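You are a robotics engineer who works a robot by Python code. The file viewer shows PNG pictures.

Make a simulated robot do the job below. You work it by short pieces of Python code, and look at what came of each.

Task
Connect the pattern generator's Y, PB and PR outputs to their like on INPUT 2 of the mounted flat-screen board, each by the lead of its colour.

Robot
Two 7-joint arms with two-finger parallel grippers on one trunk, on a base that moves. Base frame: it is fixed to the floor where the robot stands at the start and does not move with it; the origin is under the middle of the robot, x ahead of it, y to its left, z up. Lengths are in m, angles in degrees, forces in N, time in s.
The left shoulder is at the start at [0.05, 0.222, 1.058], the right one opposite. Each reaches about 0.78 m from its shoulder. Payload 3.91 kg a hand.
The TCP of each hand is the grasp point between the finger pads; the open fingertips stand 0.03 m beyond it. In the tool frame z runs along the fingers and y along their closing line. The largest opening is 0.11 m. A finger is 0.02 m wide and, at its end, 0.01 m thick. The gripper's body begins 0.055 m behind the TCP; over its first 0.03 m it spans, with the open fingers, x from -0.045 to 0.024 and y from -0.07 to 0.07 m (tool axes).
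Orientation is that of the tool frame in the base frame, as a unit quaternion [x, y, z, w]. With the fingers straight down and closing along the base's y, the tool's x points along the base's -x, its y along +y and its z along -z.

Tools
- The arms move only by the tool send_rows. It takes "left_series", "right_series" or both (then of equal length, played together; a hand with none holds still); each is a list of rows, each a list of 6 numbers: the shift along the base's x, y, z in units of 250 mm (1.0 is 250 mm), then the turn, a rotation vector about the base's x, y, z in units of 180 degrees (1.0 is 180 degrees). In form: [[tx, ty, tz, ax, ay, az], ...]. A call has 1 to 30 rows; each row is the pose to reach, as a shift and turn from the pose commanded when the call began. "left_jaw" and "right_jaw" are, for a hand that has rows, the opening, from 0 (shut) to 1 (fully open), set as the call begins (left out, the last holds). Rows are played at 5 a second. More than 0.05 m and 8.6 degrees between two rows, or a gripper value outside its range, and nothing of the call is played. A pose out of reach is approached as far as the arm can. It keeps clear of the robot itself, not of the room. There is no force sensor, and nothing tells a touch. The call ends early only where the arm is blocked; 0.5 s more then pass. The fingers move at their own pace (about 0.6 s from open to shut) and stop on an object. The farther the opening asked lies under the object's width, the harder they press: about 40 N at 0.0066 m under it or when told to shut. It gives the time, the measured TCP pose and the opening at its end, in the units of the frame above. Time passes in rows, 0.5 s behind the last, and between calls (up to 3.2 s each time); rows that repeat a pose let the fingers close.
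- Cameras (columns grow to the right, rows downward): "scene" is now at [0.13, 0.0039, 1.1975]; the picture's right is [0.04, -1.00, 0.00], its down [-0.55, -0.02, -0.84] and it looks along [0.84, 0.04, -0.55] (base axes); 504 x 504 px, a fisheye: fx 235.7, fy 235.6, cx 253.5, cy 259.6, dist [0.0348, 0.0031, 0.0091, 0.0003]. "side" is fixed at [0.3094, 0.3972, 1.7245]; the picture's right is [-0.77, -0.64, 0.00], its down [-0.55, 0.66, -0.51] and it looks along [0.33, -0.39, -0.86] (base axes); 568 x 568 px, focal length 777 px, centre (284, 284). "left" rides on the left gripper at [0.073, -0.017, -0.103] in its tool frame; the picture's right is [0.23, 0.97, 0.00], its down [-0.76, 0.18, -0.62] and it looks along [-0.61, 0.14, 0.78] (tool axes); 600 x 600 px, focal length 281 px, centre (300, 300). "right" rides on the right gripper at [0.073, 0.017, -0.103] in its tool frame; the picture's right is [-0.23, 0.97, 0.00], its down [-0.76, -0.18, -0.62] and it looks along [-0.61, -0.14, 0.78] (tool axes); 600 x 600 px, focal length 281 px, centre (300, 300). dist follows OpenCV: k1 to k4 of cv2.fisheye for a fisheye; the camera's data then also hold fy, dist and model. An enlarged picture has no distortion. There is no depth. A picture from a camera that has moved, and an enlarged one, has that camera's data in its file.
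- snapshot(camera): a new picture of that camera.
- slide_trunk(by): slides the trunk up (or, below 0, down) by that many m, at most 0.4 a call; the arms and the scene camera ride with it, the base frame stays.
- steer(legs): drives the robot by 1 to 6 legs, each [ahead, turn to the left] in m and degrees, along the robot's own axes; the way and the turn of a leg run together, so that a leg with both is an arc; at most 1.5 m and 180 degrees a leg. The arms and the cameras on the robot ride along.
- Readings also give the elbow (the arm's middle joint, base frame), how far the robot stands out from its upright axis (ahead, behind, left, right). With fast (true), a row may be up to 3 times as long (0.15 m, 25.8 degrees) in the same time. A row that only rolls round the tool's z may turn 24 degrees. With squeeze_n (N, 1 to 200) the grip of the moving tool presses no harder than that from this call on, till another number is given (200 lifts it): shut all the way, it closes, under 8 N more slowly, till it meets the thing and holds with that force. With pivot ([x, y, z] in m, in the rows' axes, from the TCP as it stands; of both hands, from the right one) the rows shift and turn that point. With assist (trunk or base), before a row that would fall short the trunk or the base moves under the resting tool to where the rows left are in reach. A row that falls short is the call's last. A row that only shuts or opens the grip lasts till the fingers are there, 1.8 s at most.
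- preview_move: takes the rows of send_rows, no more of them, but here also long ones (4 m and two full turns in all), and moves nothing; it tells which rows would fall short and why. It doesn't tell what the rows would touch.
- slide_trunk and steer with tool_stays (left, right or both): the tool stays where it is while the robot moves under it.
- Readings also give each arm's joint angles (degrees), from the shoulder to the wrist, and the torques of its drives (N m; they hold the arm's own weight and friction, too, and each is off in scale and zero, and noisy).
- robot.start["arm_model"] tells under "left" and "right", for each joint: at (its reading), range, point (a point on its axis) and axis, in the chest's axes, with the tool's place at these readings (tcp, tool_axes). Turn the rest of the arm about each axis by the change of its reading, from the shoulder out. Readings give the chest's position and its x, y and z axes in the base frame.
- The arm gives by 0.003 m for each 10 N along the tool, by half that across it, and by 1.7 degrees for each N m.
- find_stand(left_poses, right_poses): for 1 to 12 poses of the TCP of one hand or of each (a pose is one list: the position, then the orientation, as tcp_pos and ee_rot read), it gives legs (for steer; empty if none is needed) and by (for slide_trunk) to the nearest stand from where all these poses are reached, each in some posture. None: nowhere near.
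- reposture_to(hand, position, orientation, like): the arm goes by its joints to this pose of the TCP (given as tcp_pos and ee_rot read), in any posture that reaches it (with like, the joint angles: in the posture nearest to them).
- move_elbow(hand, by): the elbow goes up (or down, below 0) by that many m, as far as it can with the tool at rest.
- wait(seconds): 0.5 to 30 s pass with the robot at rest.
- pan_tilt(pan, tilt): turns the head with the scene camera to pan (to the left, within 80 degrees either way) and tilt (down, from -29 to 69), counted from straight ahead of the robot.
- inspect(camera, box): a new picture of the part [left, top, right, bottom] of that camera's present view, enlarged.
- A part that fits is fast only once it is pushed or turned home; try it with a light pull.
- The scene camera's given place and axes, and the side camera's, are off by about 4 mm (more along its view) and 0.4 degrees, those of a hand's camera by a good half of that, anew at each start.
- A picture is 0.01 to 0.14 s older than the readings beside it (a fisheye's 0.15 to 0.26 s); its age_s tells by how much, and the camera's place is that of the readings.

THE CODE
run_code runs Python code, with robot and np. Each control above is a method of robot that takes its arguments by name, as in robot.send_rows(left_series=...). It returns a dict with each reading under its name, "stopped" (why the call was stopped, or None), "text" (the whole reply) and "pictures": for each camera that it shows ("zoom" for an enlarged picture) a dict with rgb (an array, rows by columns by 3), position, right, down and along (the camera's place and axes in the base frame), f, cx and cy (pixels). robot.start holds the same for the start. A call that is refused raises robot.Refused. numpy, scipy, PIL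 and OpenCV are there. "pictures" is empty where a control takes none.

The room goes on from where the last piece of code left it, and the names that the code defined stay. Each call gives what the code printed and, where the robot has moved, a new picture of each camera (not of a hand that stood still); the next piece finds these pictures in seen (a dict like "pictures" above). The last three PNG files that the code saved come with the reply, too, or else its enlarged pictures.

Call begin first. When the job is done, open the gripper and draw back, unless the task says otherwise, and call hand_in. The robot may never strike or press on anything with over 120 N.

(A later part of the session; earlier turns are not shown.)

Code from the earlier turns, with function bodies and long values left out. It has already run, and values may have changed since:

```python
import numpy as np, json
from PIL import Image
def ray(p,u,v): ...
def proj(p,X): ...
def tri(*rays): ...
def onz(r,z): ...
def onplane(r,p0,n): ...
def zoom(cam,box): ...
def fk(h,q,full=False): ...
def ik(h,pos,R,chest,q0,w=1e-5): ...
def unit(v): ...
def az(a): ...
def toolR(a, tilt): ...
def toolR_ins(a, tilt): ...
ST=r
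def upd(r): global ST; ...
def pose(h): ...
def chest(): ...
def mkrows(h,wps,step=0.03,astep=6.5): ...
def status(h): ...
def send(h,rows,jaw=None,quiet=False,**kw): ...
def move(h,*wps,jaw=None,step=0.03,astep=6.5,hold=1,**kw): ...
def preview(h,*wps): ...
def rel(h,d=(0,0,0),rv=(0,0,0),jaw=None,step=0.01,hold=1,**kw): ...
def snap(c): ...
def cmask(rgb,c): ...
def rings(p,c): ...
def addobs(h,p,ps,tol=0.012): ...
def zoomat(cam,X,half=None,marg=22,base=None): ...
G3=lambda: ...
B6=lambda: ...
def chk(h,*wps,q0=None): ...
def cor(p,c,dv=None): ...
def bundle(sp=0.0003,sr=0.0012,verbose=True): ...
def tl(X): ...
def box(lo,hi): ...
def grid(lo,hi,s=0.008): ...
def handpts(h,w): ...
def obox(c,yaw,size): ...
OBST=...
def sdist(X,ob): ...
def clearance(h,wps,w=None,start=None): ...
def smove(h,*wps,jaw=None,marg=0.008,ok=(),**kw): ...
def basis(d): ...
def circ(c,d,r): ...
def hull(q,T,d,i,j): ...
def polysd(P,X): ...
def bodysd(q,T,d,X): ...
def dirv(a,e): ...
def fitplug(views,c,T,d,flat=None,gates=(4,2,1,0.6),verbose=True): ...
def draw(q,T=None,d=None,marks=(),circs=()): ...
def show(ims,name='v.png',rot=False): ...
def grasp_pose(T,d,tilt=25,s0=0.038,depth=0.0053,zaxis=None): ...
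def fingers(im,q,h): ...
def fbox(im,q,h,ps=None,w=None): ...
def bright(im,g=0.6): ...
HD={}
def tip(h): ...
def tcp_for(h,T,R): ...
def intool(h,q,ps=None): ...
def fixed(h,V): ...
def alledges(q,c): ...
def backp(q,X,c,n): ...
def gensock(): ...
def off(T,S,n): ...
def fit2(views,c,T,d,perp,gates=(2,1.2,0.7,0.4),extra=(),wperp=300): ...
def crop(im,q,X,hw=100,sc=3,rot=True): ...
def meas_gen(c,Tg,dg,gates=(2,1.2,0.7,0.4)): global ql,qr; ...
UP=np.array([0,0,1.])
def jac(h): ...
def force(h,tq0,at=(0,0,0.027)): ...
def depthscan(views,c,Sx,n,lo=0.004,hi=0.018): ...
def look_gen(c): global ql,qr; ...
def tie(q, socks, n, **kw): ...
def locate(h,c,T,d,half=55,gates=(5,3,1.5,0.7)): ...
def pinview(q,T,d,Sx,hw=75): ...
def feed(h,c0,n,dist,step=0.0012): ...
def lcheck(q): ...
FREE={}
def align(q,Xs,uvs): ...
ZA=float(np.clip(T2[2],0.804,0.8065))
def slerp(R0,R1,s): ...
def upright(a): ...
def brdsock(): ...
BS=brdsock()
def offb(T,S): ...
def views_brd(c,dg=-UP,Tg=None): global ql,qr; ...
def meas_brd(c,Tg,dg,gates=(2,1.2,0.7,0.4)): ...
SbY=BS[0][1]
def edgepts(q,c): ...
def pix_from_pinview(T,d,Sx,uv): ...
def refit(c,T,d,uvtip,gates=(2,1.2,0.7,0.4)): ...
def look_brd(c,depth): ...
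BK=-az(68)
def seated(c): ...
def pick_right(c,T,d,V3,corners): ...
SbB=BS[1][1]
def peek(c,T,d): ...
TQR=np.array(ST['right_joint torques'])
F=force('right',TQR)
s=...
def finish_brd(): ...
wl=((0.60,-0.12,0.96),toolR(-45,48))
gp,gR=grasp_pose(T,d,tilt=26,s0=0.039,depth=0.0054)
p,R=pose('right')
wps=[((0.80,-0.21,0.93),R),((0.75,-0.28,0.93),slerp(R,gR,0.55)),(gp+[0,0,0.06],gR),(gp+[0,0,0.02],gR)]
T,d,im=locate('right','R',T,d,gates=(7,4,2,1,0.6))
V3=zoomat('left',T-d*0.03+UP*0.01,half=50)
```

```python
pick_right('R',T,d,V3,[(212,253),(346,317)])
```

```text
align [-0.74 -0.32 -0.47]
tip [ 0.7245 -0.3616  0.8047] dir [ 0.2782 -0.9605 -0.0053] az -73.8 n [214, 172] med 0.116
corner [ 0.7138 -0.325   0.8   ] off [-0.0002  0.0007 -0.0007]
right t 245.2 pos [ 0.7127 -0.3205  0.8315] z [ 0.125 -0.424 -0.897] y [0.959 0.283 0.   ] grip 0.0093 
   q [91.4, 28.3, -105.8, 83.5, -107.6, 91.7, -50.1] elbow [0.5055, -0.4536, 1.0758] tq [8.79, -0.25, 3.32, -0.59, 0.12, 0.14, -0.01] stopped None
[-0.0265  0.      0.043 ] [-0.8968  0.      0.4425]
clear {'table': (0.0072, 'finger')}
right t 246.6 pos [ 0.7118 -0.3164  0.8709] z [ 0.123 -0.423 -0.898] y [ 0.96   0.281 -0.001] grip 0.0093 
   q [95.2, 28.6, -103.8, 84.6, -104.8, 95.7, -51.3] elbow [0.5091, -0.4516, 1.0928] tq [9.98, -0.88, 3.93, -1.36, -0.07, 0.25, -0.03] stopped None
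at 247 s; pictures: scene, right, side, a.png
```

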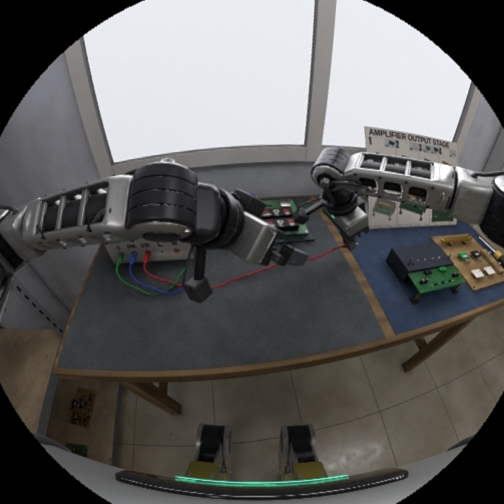

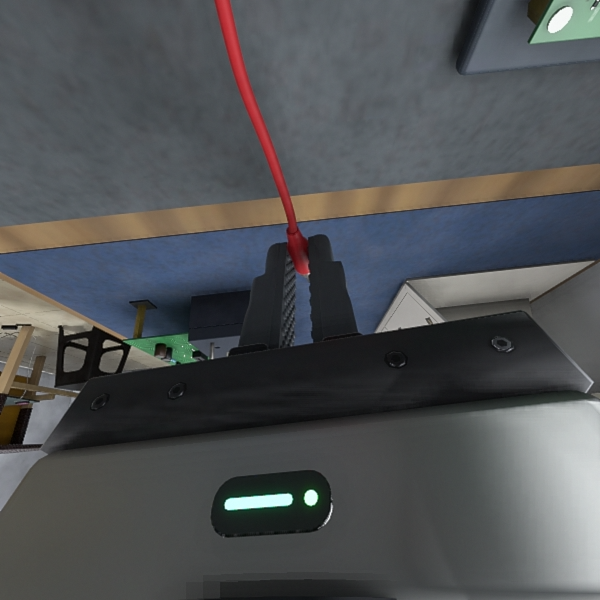

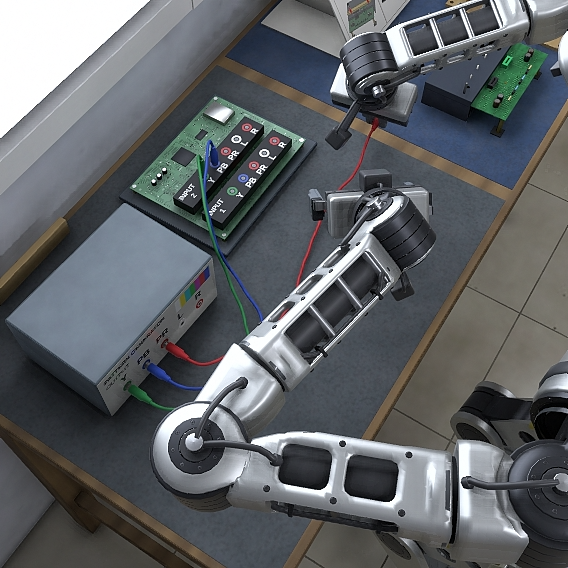

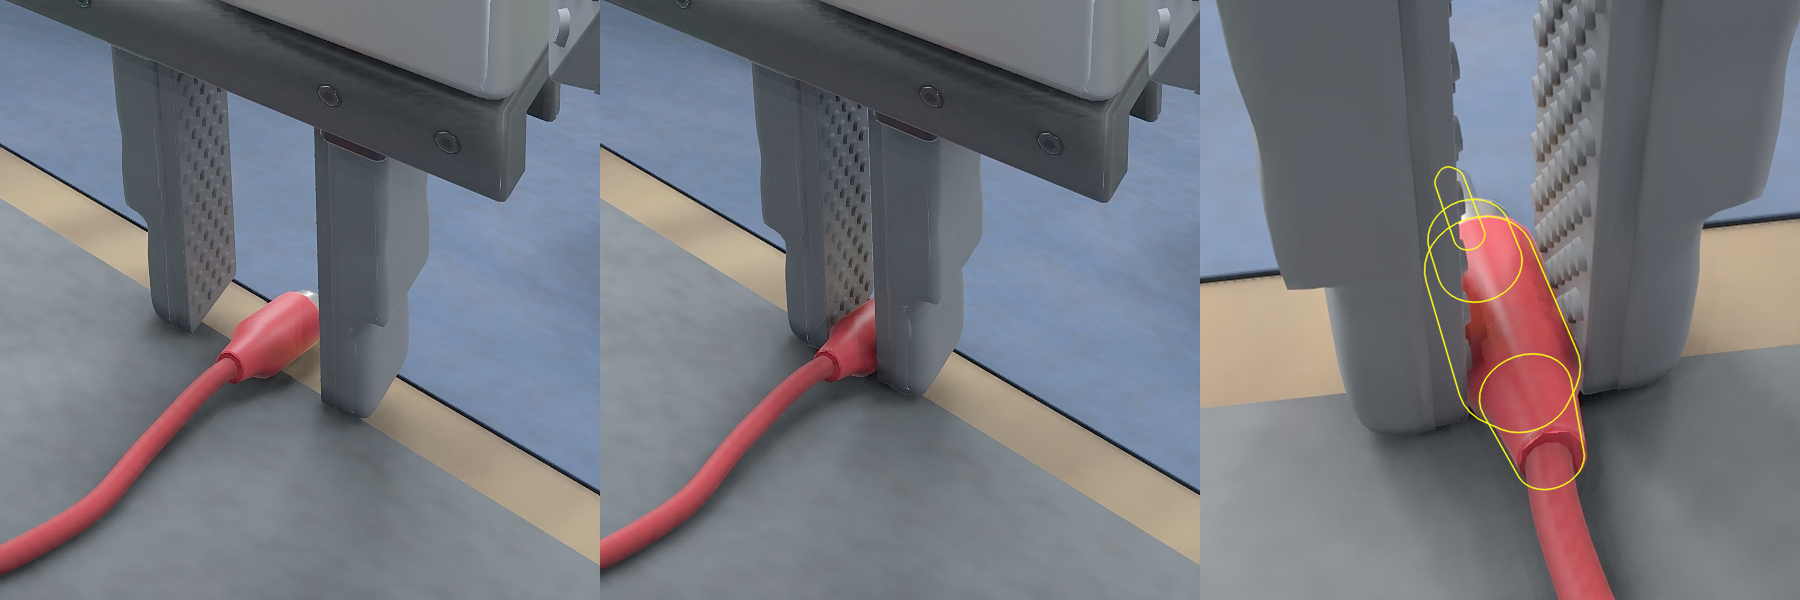

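```python
smove('left',((0.595,-0.07,1.02),toolR(-12,43)))
SbR=BS[2][1]
p,R=pose('right');R1=upright(68);T0,d0=tip('right')
G0=T0-d0*0.03;G1=np.array([0.81,-0.185,0.90])
wps=[]
for s in (0.33,0.66,1.0):
    Rs=slerp(R,R1,s);G=G0+(G1-G0)*s+UP*0.015*np.sin(np.pi*s)
    wps.append(tcp_for('right',G+Rs@HD['right']*0.03,Rs))
preview('right',*wps,tcp_for('right',SbR+UP*0.025-az(68)*0.008,R1),tcp_for('right',SbR-UP*0.02,R1))
smove('right',*wps,step=0.012,astep=4.5,hold=1)
smove('right',tcp_for('right',SbR+UP*0.025-az(68)*0.008,R1),tcp_for('right',SbR+UP*0.008,R1),step=0.01,hold=2)
smove('left',((0.655,-0.14,0.985),toolR(2,43)),hold=2)
T,d=tip('right')
peek('R',T,d)
```

```text
clear {}
left t 248.4 pos [ 0.5953 -0.0711  1.02  ] z [ 0.666 -0.143 -0.732] y [ 0.21   0.978 -0.001] grip 0.1096 
   q [94.5, 27.1, -74.8, 128.5, 60.5, -99.2, 83.9] elbow [0.5208, 0.2354, 1.1011] tq [10.45, -1.05, 5.41, -1.28, -0.69, 0.07, -0.01] stopped None
every row is in reach
clear {}
right t 253.7 pos [ 0.8014 -0.2089  0.9129] z [ 0.33   0.835 -0.439] y [ 0.929 -0.37  -0.005] grip 0.0092 
   q [67.0, 35.0, -63.8, 68.3, -61.7, 49.9, -58.4] elbow [0.4756, -0.4829, 0.9844] tq [10.2, 0.68, 4.55, 2.88, 0.7, -0.38, -0.07] stopped None
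clear {'jacks': (0.0277, 'finger'), 'caps': (0.0373, 'finger'), 'gplug': (0.0392, 'finger'), 'bplug': (0.0119, 'finger')}
right t 255.8 pos [ 0.844  -0.1613  0.89  ] z [ 0.334  0.828 -0.451] y [ 0.927 -0.376 -0.003] grip 0.0092 
   q [69.5, 20.3, -64.0, 48.5, -62.2, 51.1, -65.1] elbow [0.5071, -0.4163, 0.9816] tq [11.65, 0.5, 3.2, 3.7, 0.62, -0.41, -0.02] stopped None
clear {}
left t 257.3 pos [ 0.6552 -0.1386  0.986 ] z [ 0.681  0.026 -0.732] y [-0.034  0.999  0.004] grip 0.1096 
   q [93.1, 9.0, -83.2, 105.0, 51.7, -101.0, 92.3] elbow [0.5409, 0.1461, 1.0934] tq [11.17, 0.3, 6.31, 0.02, -0.72, -0.02, 0.1] stopped None
tie shifts [ 1.5 -0.5 -1.2] [ 0.   0.6 -0. ]
at 257 s; pictures: scene, right, left, side, b.png
```

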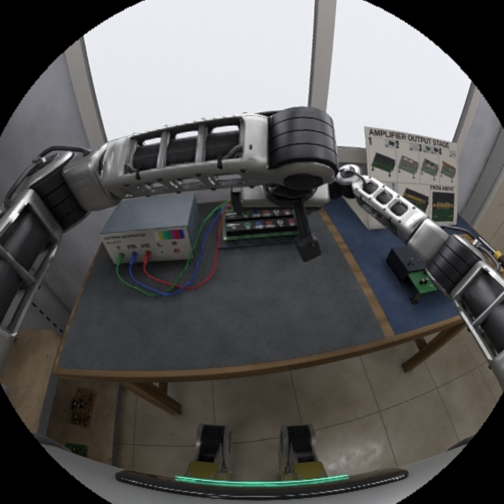

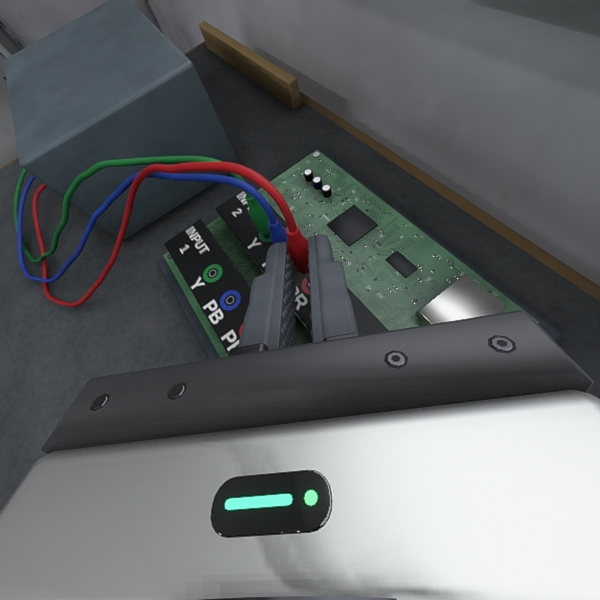

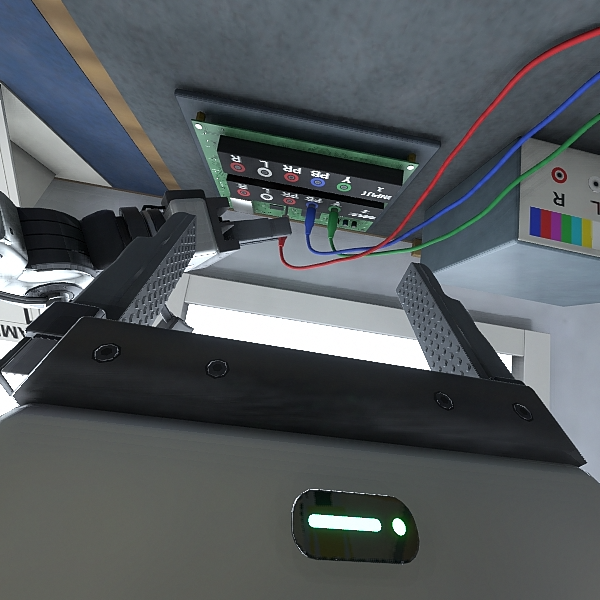

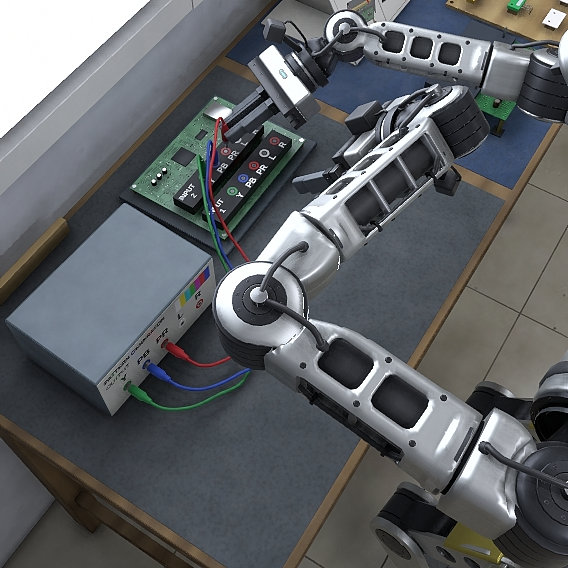

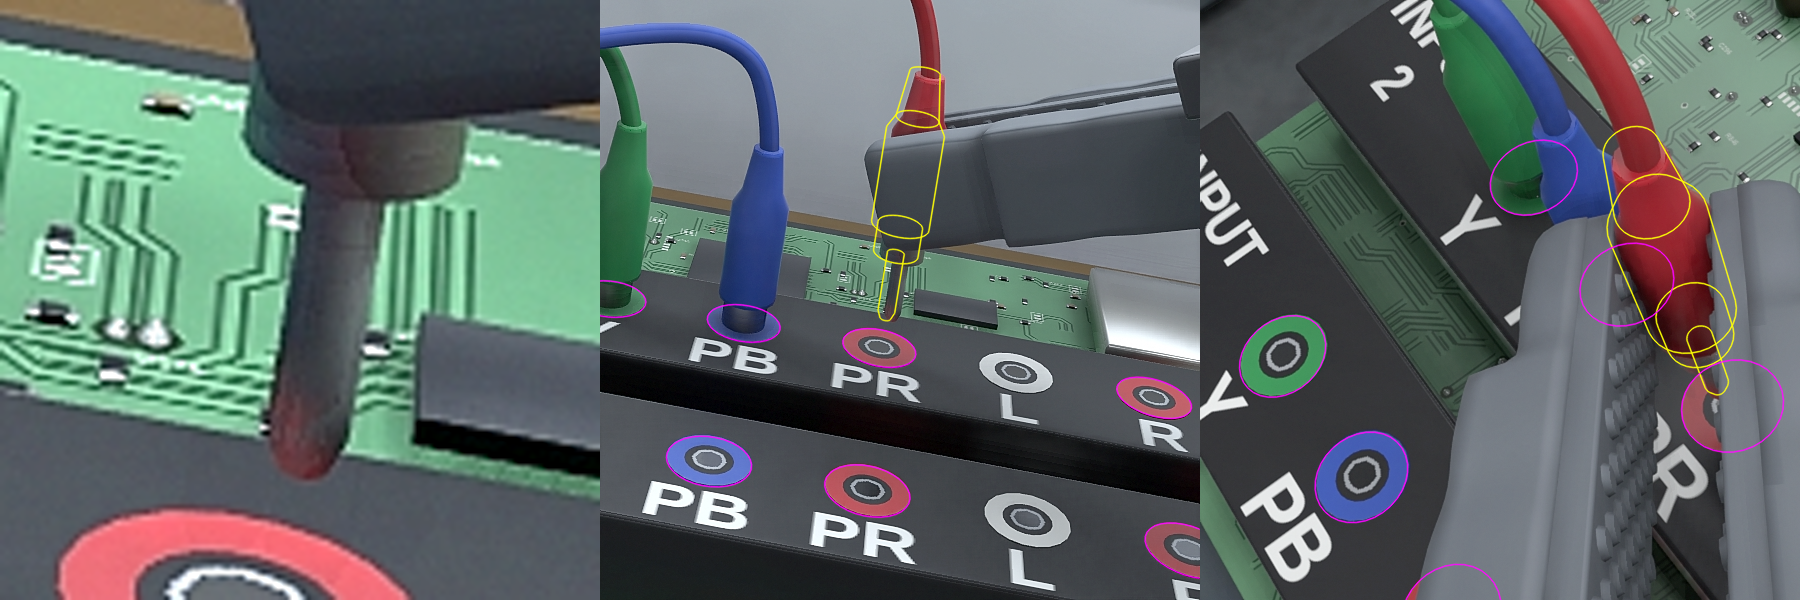

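```python
T,d=refit('R',T,d,(302,468))
Image.open('b.png').save('a.png')
dl=SbR+UP*0.002-T
rel('right',dl,step=0.003,hold=2)
T=T+dl
peek('R',T,d)
```

```text
tip on the finger midplane {'x': -1.06, 'y': -1.55, 'depth': -7.08}
fit az -112.38 el -89.74 n [285, 94] med 0.099
{'x': -0.6, 'y': -1.49, 'depth': -6.77} dir [-0.0017 -0.0042 -1.    ]
right t 258.2 pos [ 0.8444 -0.1612  0.8867] z [ 0.334  0.828 -0.451] y [ 0.927 -0.376 -0.003] grip 0.0092 
   q [69.2, 19.7, -63.8, 47.5, -62.0, 51.2, -66.0] elbow [0.5064, -0.4124, 0.9826] tq [11.15, -0.39, 3.24, 3.53, 0.69, -0.34, -0.06] stopped None
tie shifts [ 1.4 -0.6 -1. ] [ 0.6  1.6 -1. ]
at 258 s; pictures: scene, right, side, a.png, b.png
```

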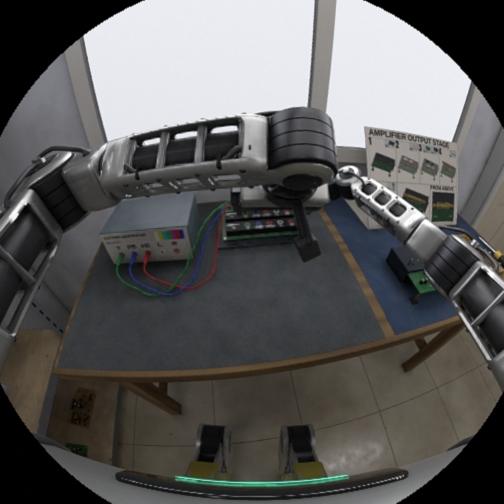

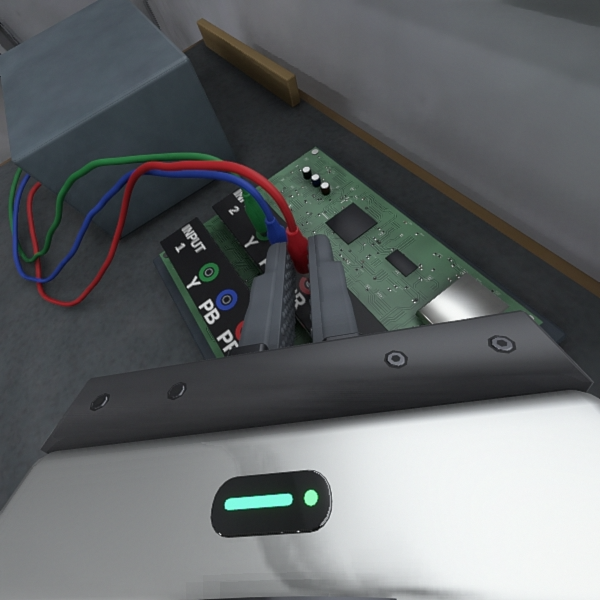

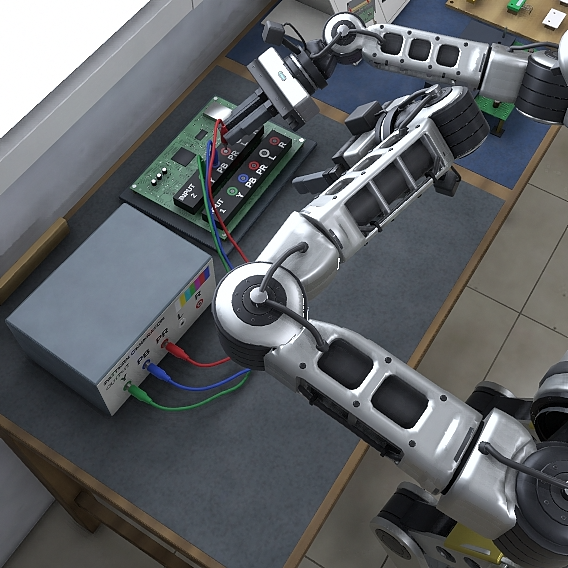

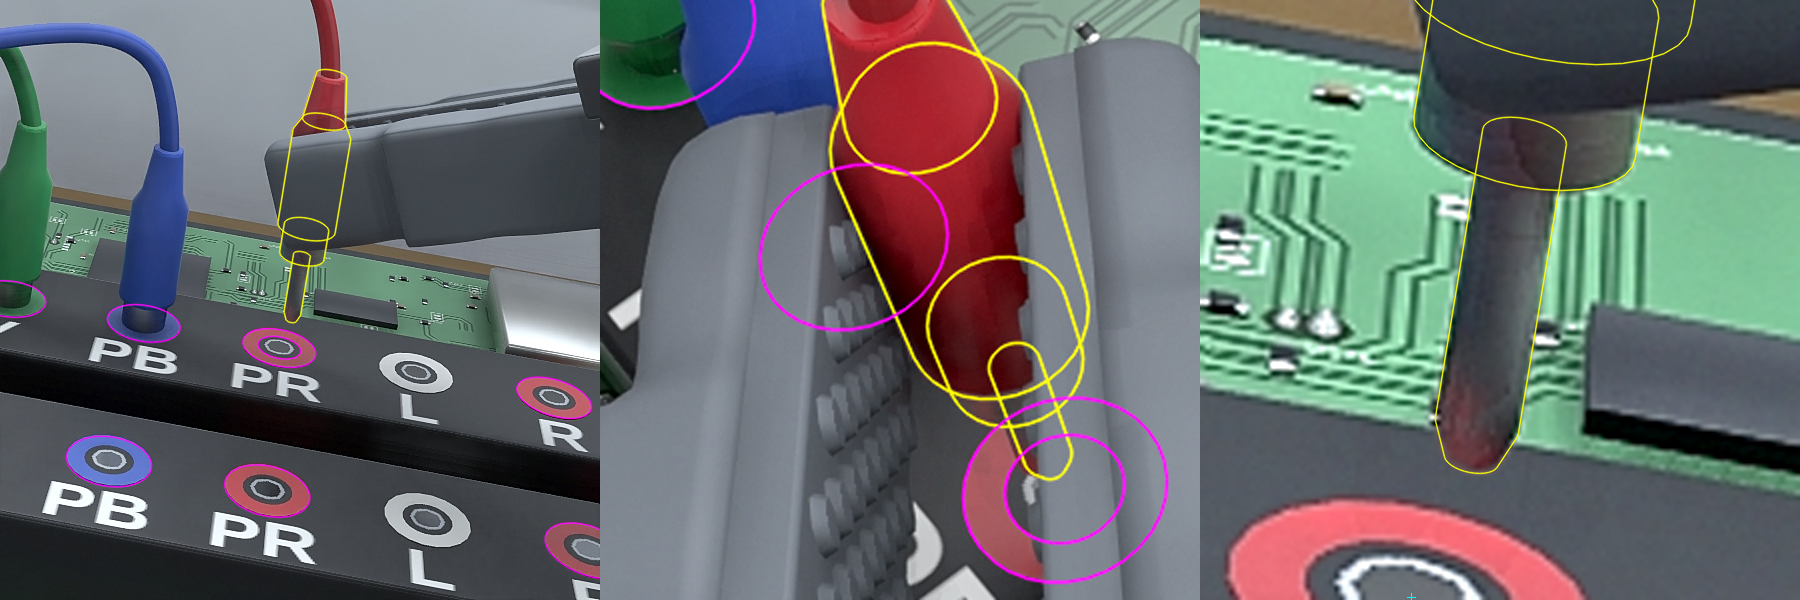

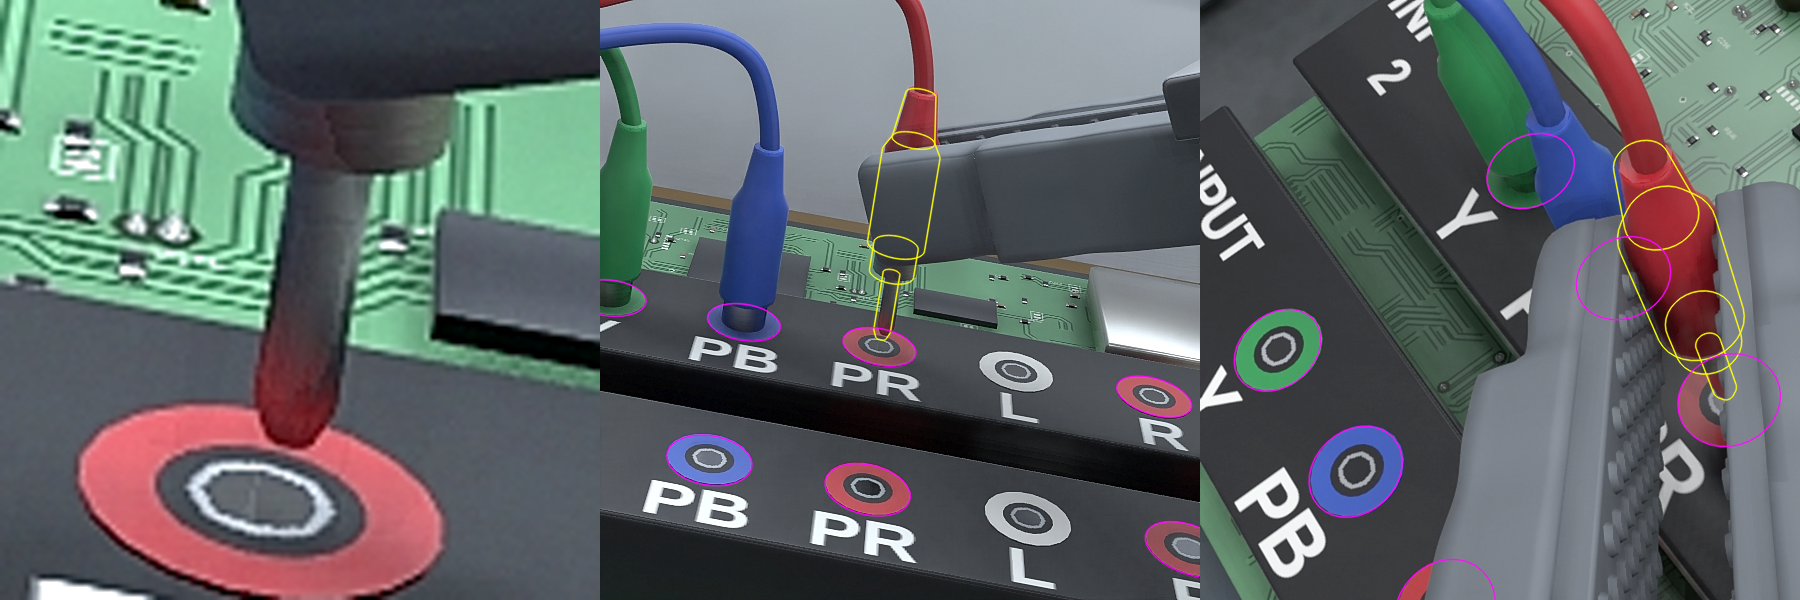

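```python
T,d=refit('R',T,d,(290,437))
Image.open('b.png').save('a.png')
e=SbR-T;c0=np.array([e[0],e[1],0])
assert np.linalg.norm(c0)<0.002
TQR=np.array(ST['right_joint torques'])
feed('right',c0,-UP,-e[2]+0.003)
s=look_brd('R',0.003)
```

```text
tip on the finger midplane {'x': 0.11, 'y': -0.66, 'depth': -3.0}
fit az -93.39 el -89.73 n [290, 104] med 0.105
{'x': 0.57, 'y': -0.6, 'depth': -2.66} dir [-0.0003 -0.0048 -1.    ]
right t 259.9 pos [ 0.8446 -0.1604  0.8808] z [ 0.342  0.83  -0.44 ] y [ 0.925 -0.38   0.002] grip 0.0092 
   q [68.4, 19.7, -63.5, 47.6, -61.9, 50.5, -66.9] elbow [0.5091, -0.4105, 0.9771] tq [10.3, -0.42, 2.58, 3.22, 0.54, 0.15, 0.0] stopped None
tie shifts [ 1.5 -0.7 -1.1] [-0.7 -1.2 -0.2]
depth about 3.5 force [-2.1 -0.9 -1. ] tcp [ 0.8446 -0.1604  0.8808] grip 0.0092
at 260 s; pictures: scene, right, side, a.png, b.png
```

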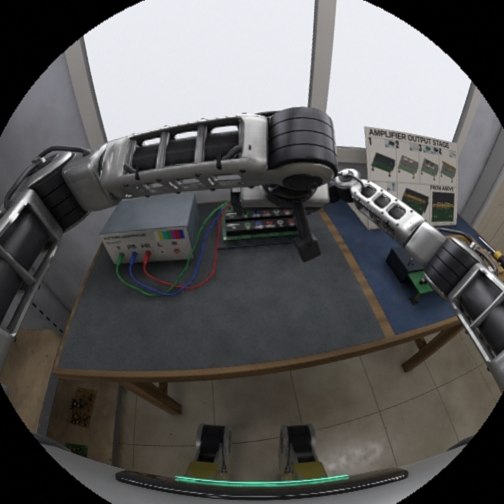

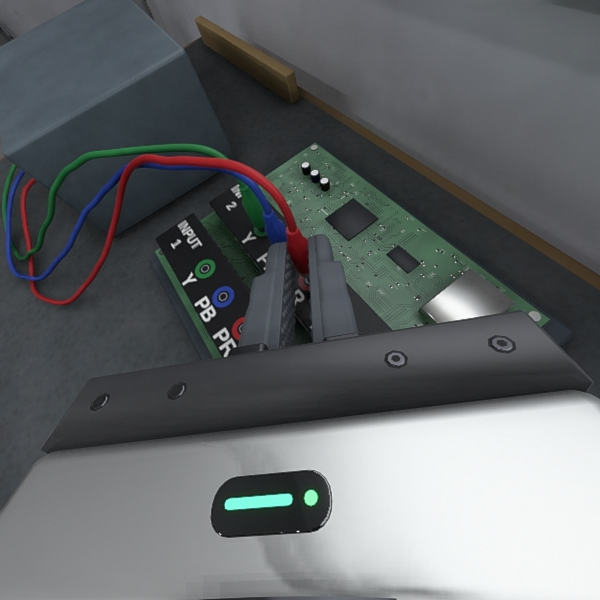

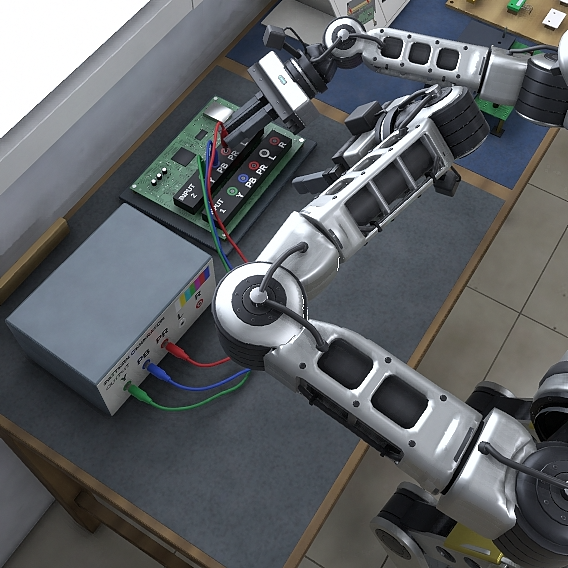

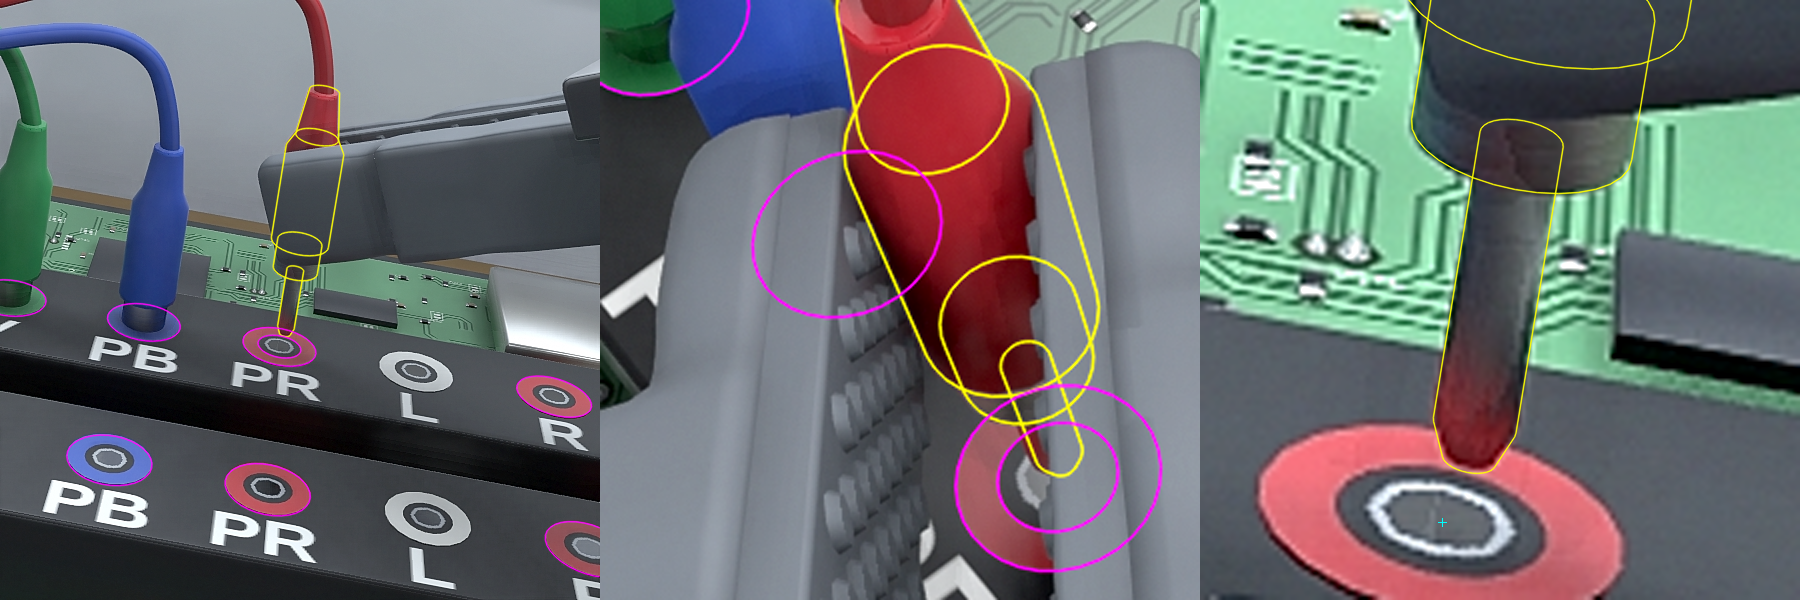

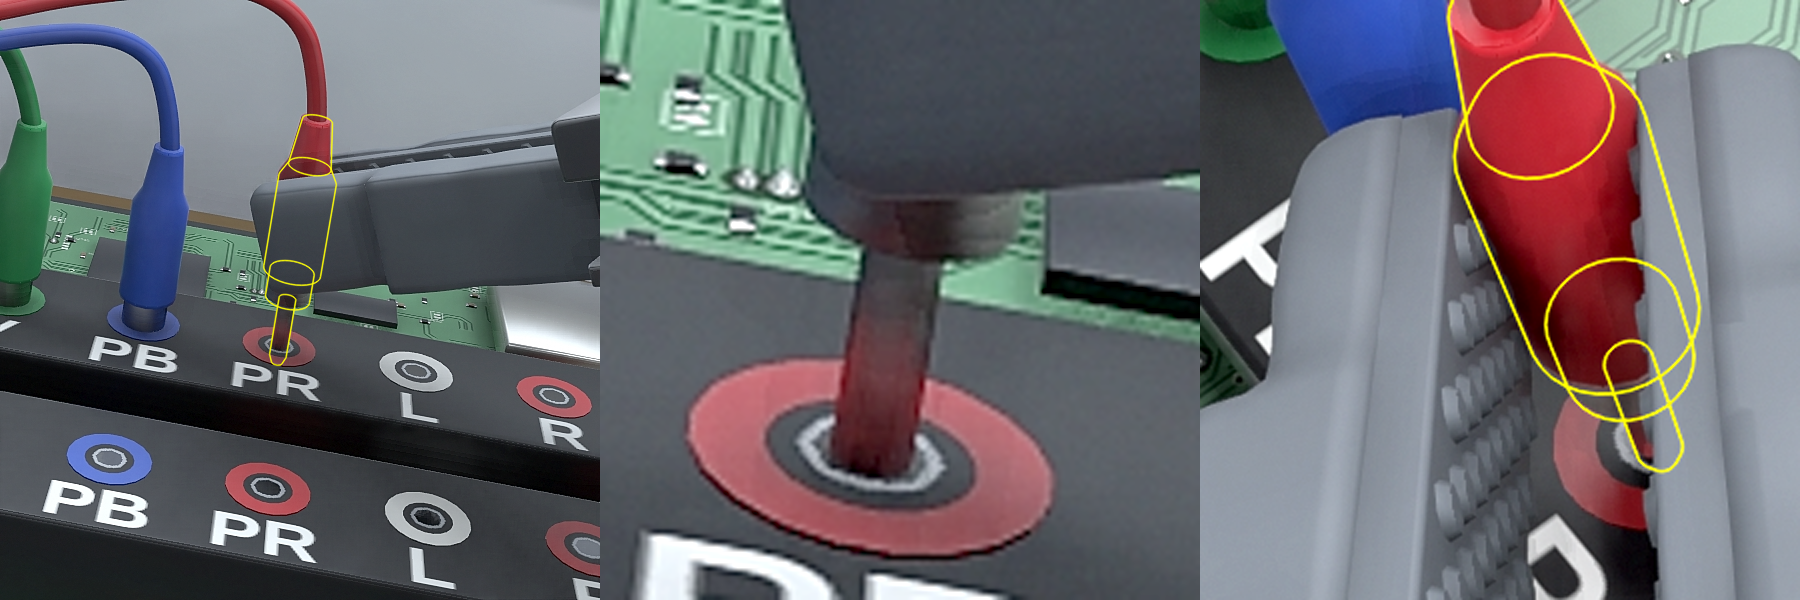

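```python
rel('right',-UP*0.011+BK*0.0003,step=0.0015,hold=2,quiet=True)
s=look_brd('R',0.010);F=force('right',TQR)
if s>0.006 and -F[2]<15:
    rel('right',-UP*0.0075+BK*0.0003,step=0.0012,hold=2,quiet=True)
    s=look_brd('R',0.014)
    rel('right',-UP*0.003,step=0.001,hold=2,quiet=True)
    s=look_brd('R',0.014)
```

```text
tie shifts [ 0.8 -1.3 -1. ] [ 0.9 -1.1  0.1]
depth about 9.5 force [-3.  -2.6 -6. ] tcp [ 0.8446 -0.161   0.8757] grip 0.0092
tie shifts [ 0.8 -1.3 -1. ] [ 1.1 -0.1  1.1]
depth about 15.0 force [-3.2 -2.1 -8. ] tcp [ 0.8431 -0.161   0.8694] grip 0.0092
tie shifts [ 1.  -2.3 -0.7] [ 0.1 -0.2  0.3]
depth about 13.5 force [ -2.7  -2.6 -10.5] tcp [ 0.8431 -0.1611  0.8693] grip 0.0092
at 265 s; pictures: scene, right, side, b.png
```

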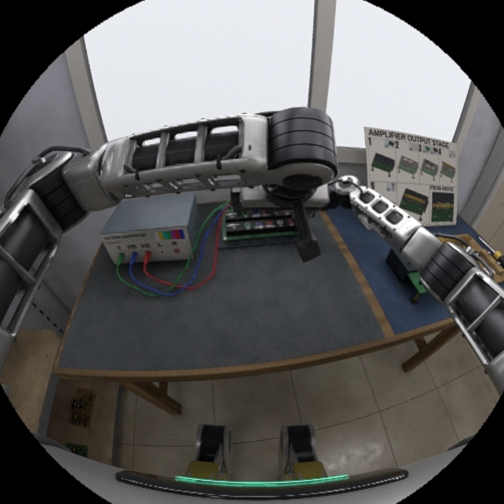

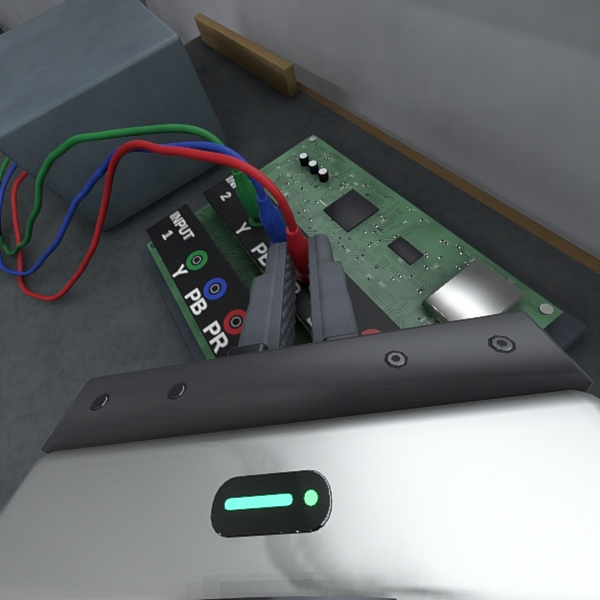

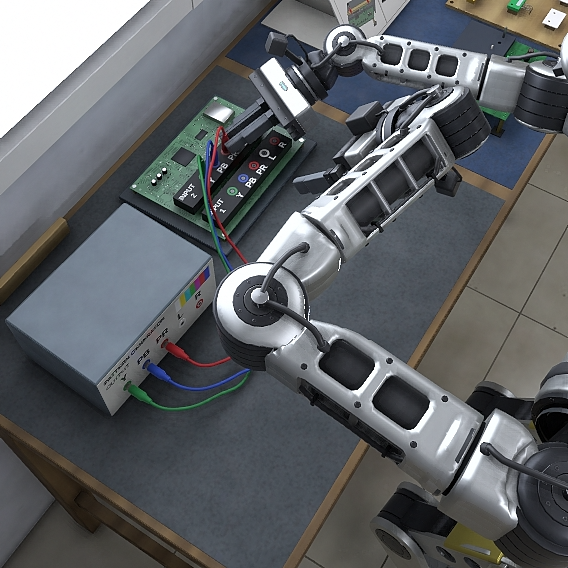

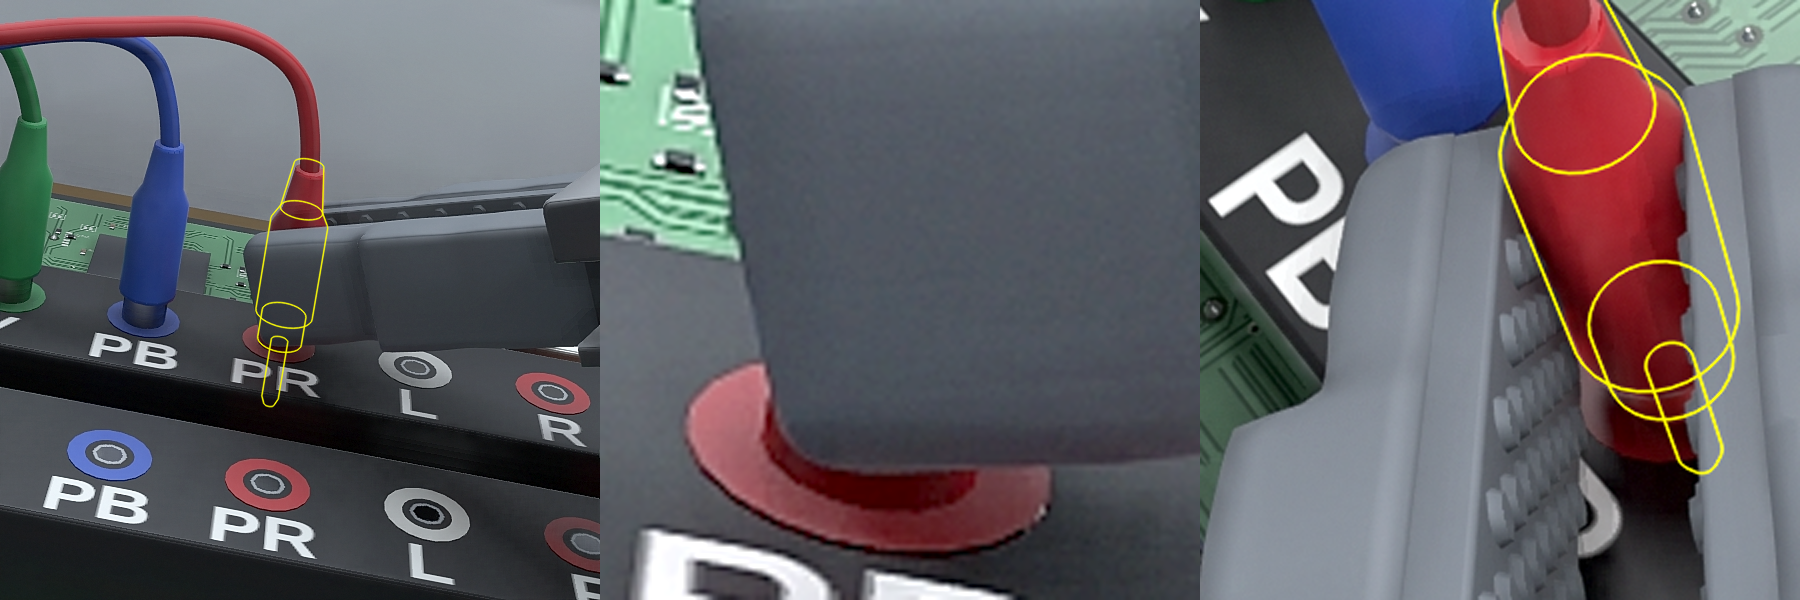

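```python
finish_brd();seated('R')
```

```text
pull [-4.  -1.7  2.4] [ 0.8453 -0.1601  0.8701]
push [ -1.8  -0.5 -10.2] [ 0.845  -0.1608  0.8694]
neutral [-3.6 -0.9 -1.2] [ 0.8452 -0.1604  0.8697]
right t 272.8 pos [ 0.8301 -0.1929  0.8942] z [ 0.337  0.828 -0.448] y [ 0.926 -0.377  0.   ] grip 0.0236 
   q [67.9, 26.8, -63.2, 55.7, -62.0, 51.7, -63.8] elbow [0.493, -0.4468, 0.9801] tq [10.52, -0.09, 3.71, 2.99, 0.68, -0.26, -0.1] stopped None
tie shifts [ 1.9 -2.8 -1. ] [ 0.7  0.2 -0.1]
fit az -111.12 el -89.74 n [152, 153] med 0.116
{'x': -0.17, 'y': -0.05, 'depth': 14.5} dir [-0.0016 -0.0043 -1.    ]
at 273 s; pictures: scene, right, side, b.png
```

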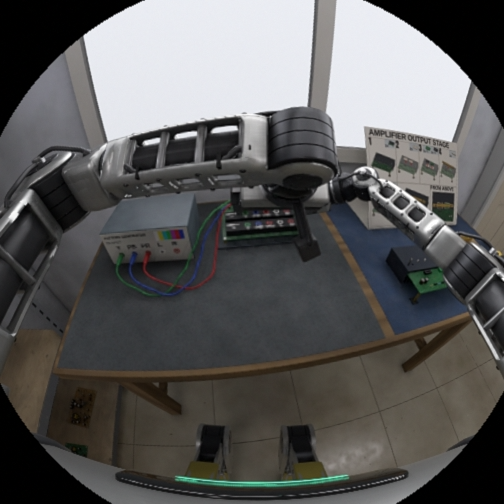

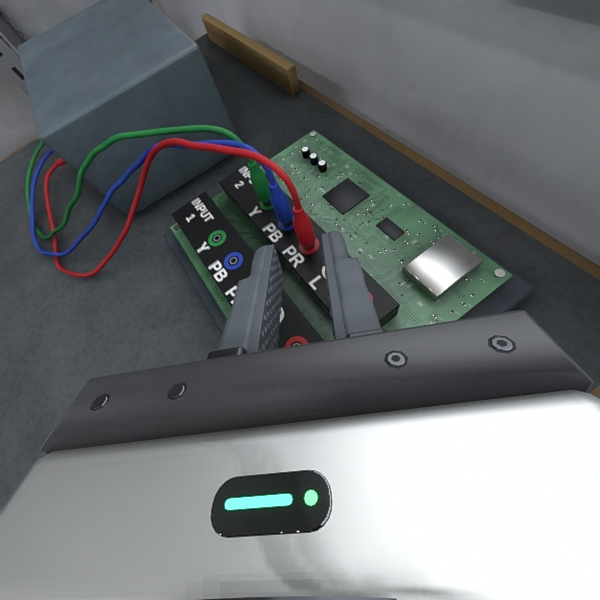

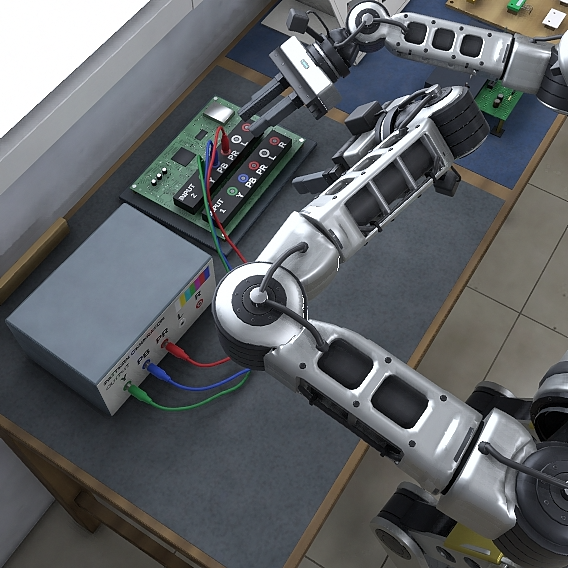

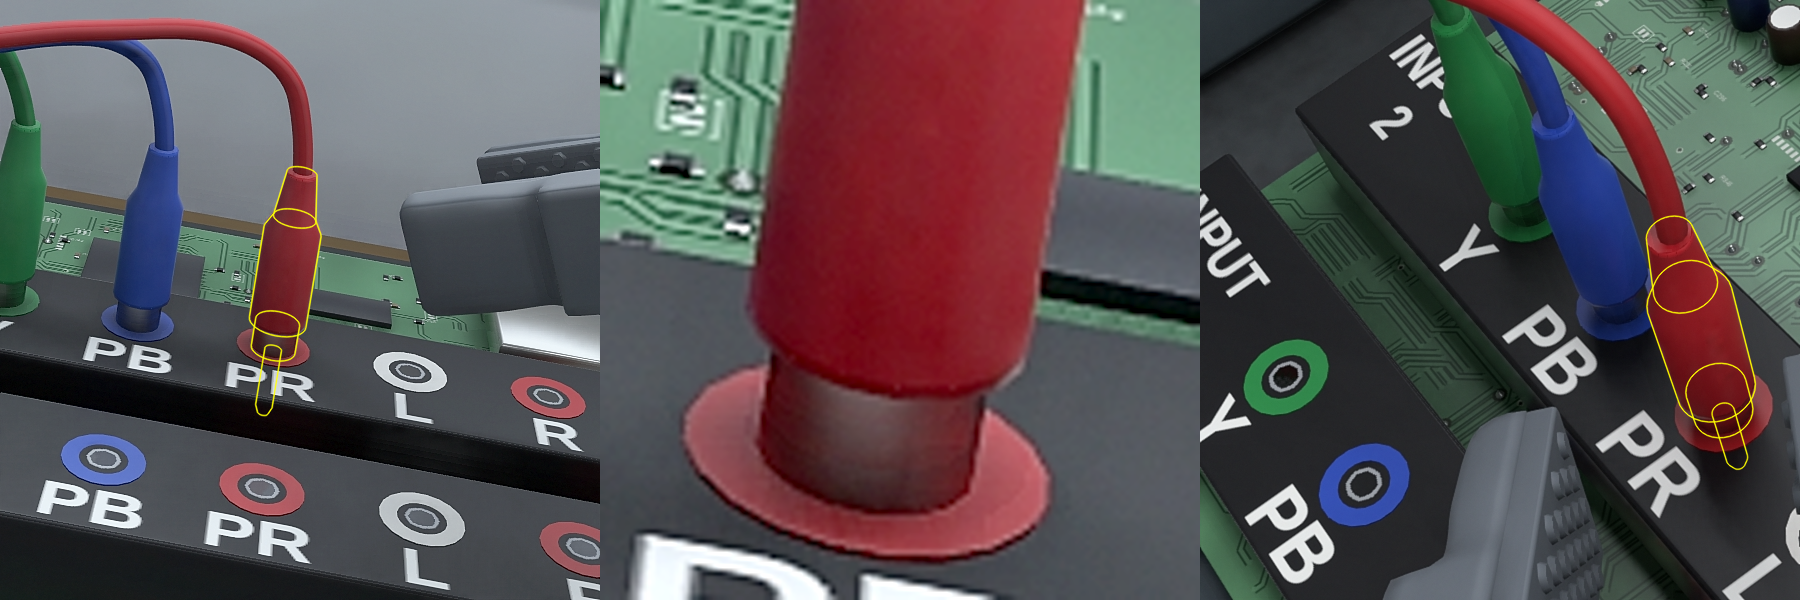

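```python
p,R=pose('right')
smove('right',((0.79,-0.24,0.96),R),((0.68,-0.30,1.06),slerp(R,toolR(-20,15),0.5)))
smove('right',((0.58,-0.30,1.10),toolR(-20,15)),jaw=1.0)
VB=zoomat('left',[SbY+UP*0.02,SbR+UP*0.02],half=50);qb=tie(cor(VB,'left'),BS,UP,rot=True,verbose=False)
print('board depths mm',[round(1000*depthscan([qb],c,Sx,-UP,lo=0.008,hi=0.018),1) for c,Sx in (('Y',SbY),('B',SbB),('R',SbR))])
smove('left',((0.60,0.0,1.02),toolR(20,35)),((0.62,0.10,0.985),toolR(55,25)),hold=2)
socks,n=gensock()
VG=zoomat('left',[socks[0][1]-n*0.02,socks[2][1]-n*0.02,socks[3][1]],marg=12);qg=tie(cor(VG,'left'),socks,n,rot=True,verbose=False)
print('generator depths mm',[round(1000*depthscan([qg],c,Sx,n,lo=0.008,hi=0.018),1) for c,Sx in socks[:3]])
VG2=zoomat('left',[socks[1][1]-n*0.015],half=50)
show([bright(V['rgb'],0.8)[::-1,::-1] for V in (VB,VG,VG2)],'b.png')
```

```text
clear {'jacks': (0.0368, 'finger')}
right t 276.0 pos [ 0.6808 -0.3007  1.0604] z [ 0.082  0.485 -0.871] y [0.871 0.39  0.3  ] grip 0.0236 
   q [94.3, 47.6, -66.6, 85.3, -69.6, 94.0, -74.9] elbow [0.4479, -0.5373, 1.0941] tq [9.01, -1.34, 3.81, -0.55, 0.46, -0.36, 0.01] stopped None
clear {'hand': (0.0206, 'cam'), 'forearm': (0.0324, 'cam')}
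right t 278.5 pos [ 0.5784 -0.2995  1.101 ] z [ 0.242 -0.091 -0.966] y [ 0.346  0.938 -0.002] grip 0.1099 
   q [123.0, 47.1, -86.9, 111.2, -73.7, 105.5, -95.5] elbow [0.4171, -0.5335, 1.1965] tq [6.69, -1.92, 3.64, -3.55, 0.04, -0.06, 0.01] stopped None
board depths mm [np.float64(15.0), np.float64(14.5), np.float64(14.5)]
clear {'hand': (0.032, 'wrist')}
left t 281.3 pos [0.6211 0.0997 0.9847] z [ 0.238  0.349 -0.906] y [-0.822  0.569  0.003] grip 0.1096 
   q [111.7, 42.0, -98.9, 114.2, 86.6, -103.7, 124.5] elbow [0.4659, 0.3031, 1.1566] tq [10.61, -1.91, 5.44, -0.92, -0.42, -0.3, 0.04] stopped None
generator depths mm [np.float64(14.0), np.float64(14.0), np.float64(14.0)]
at 281 s; pictures: scene, right, left, side, b.png
```

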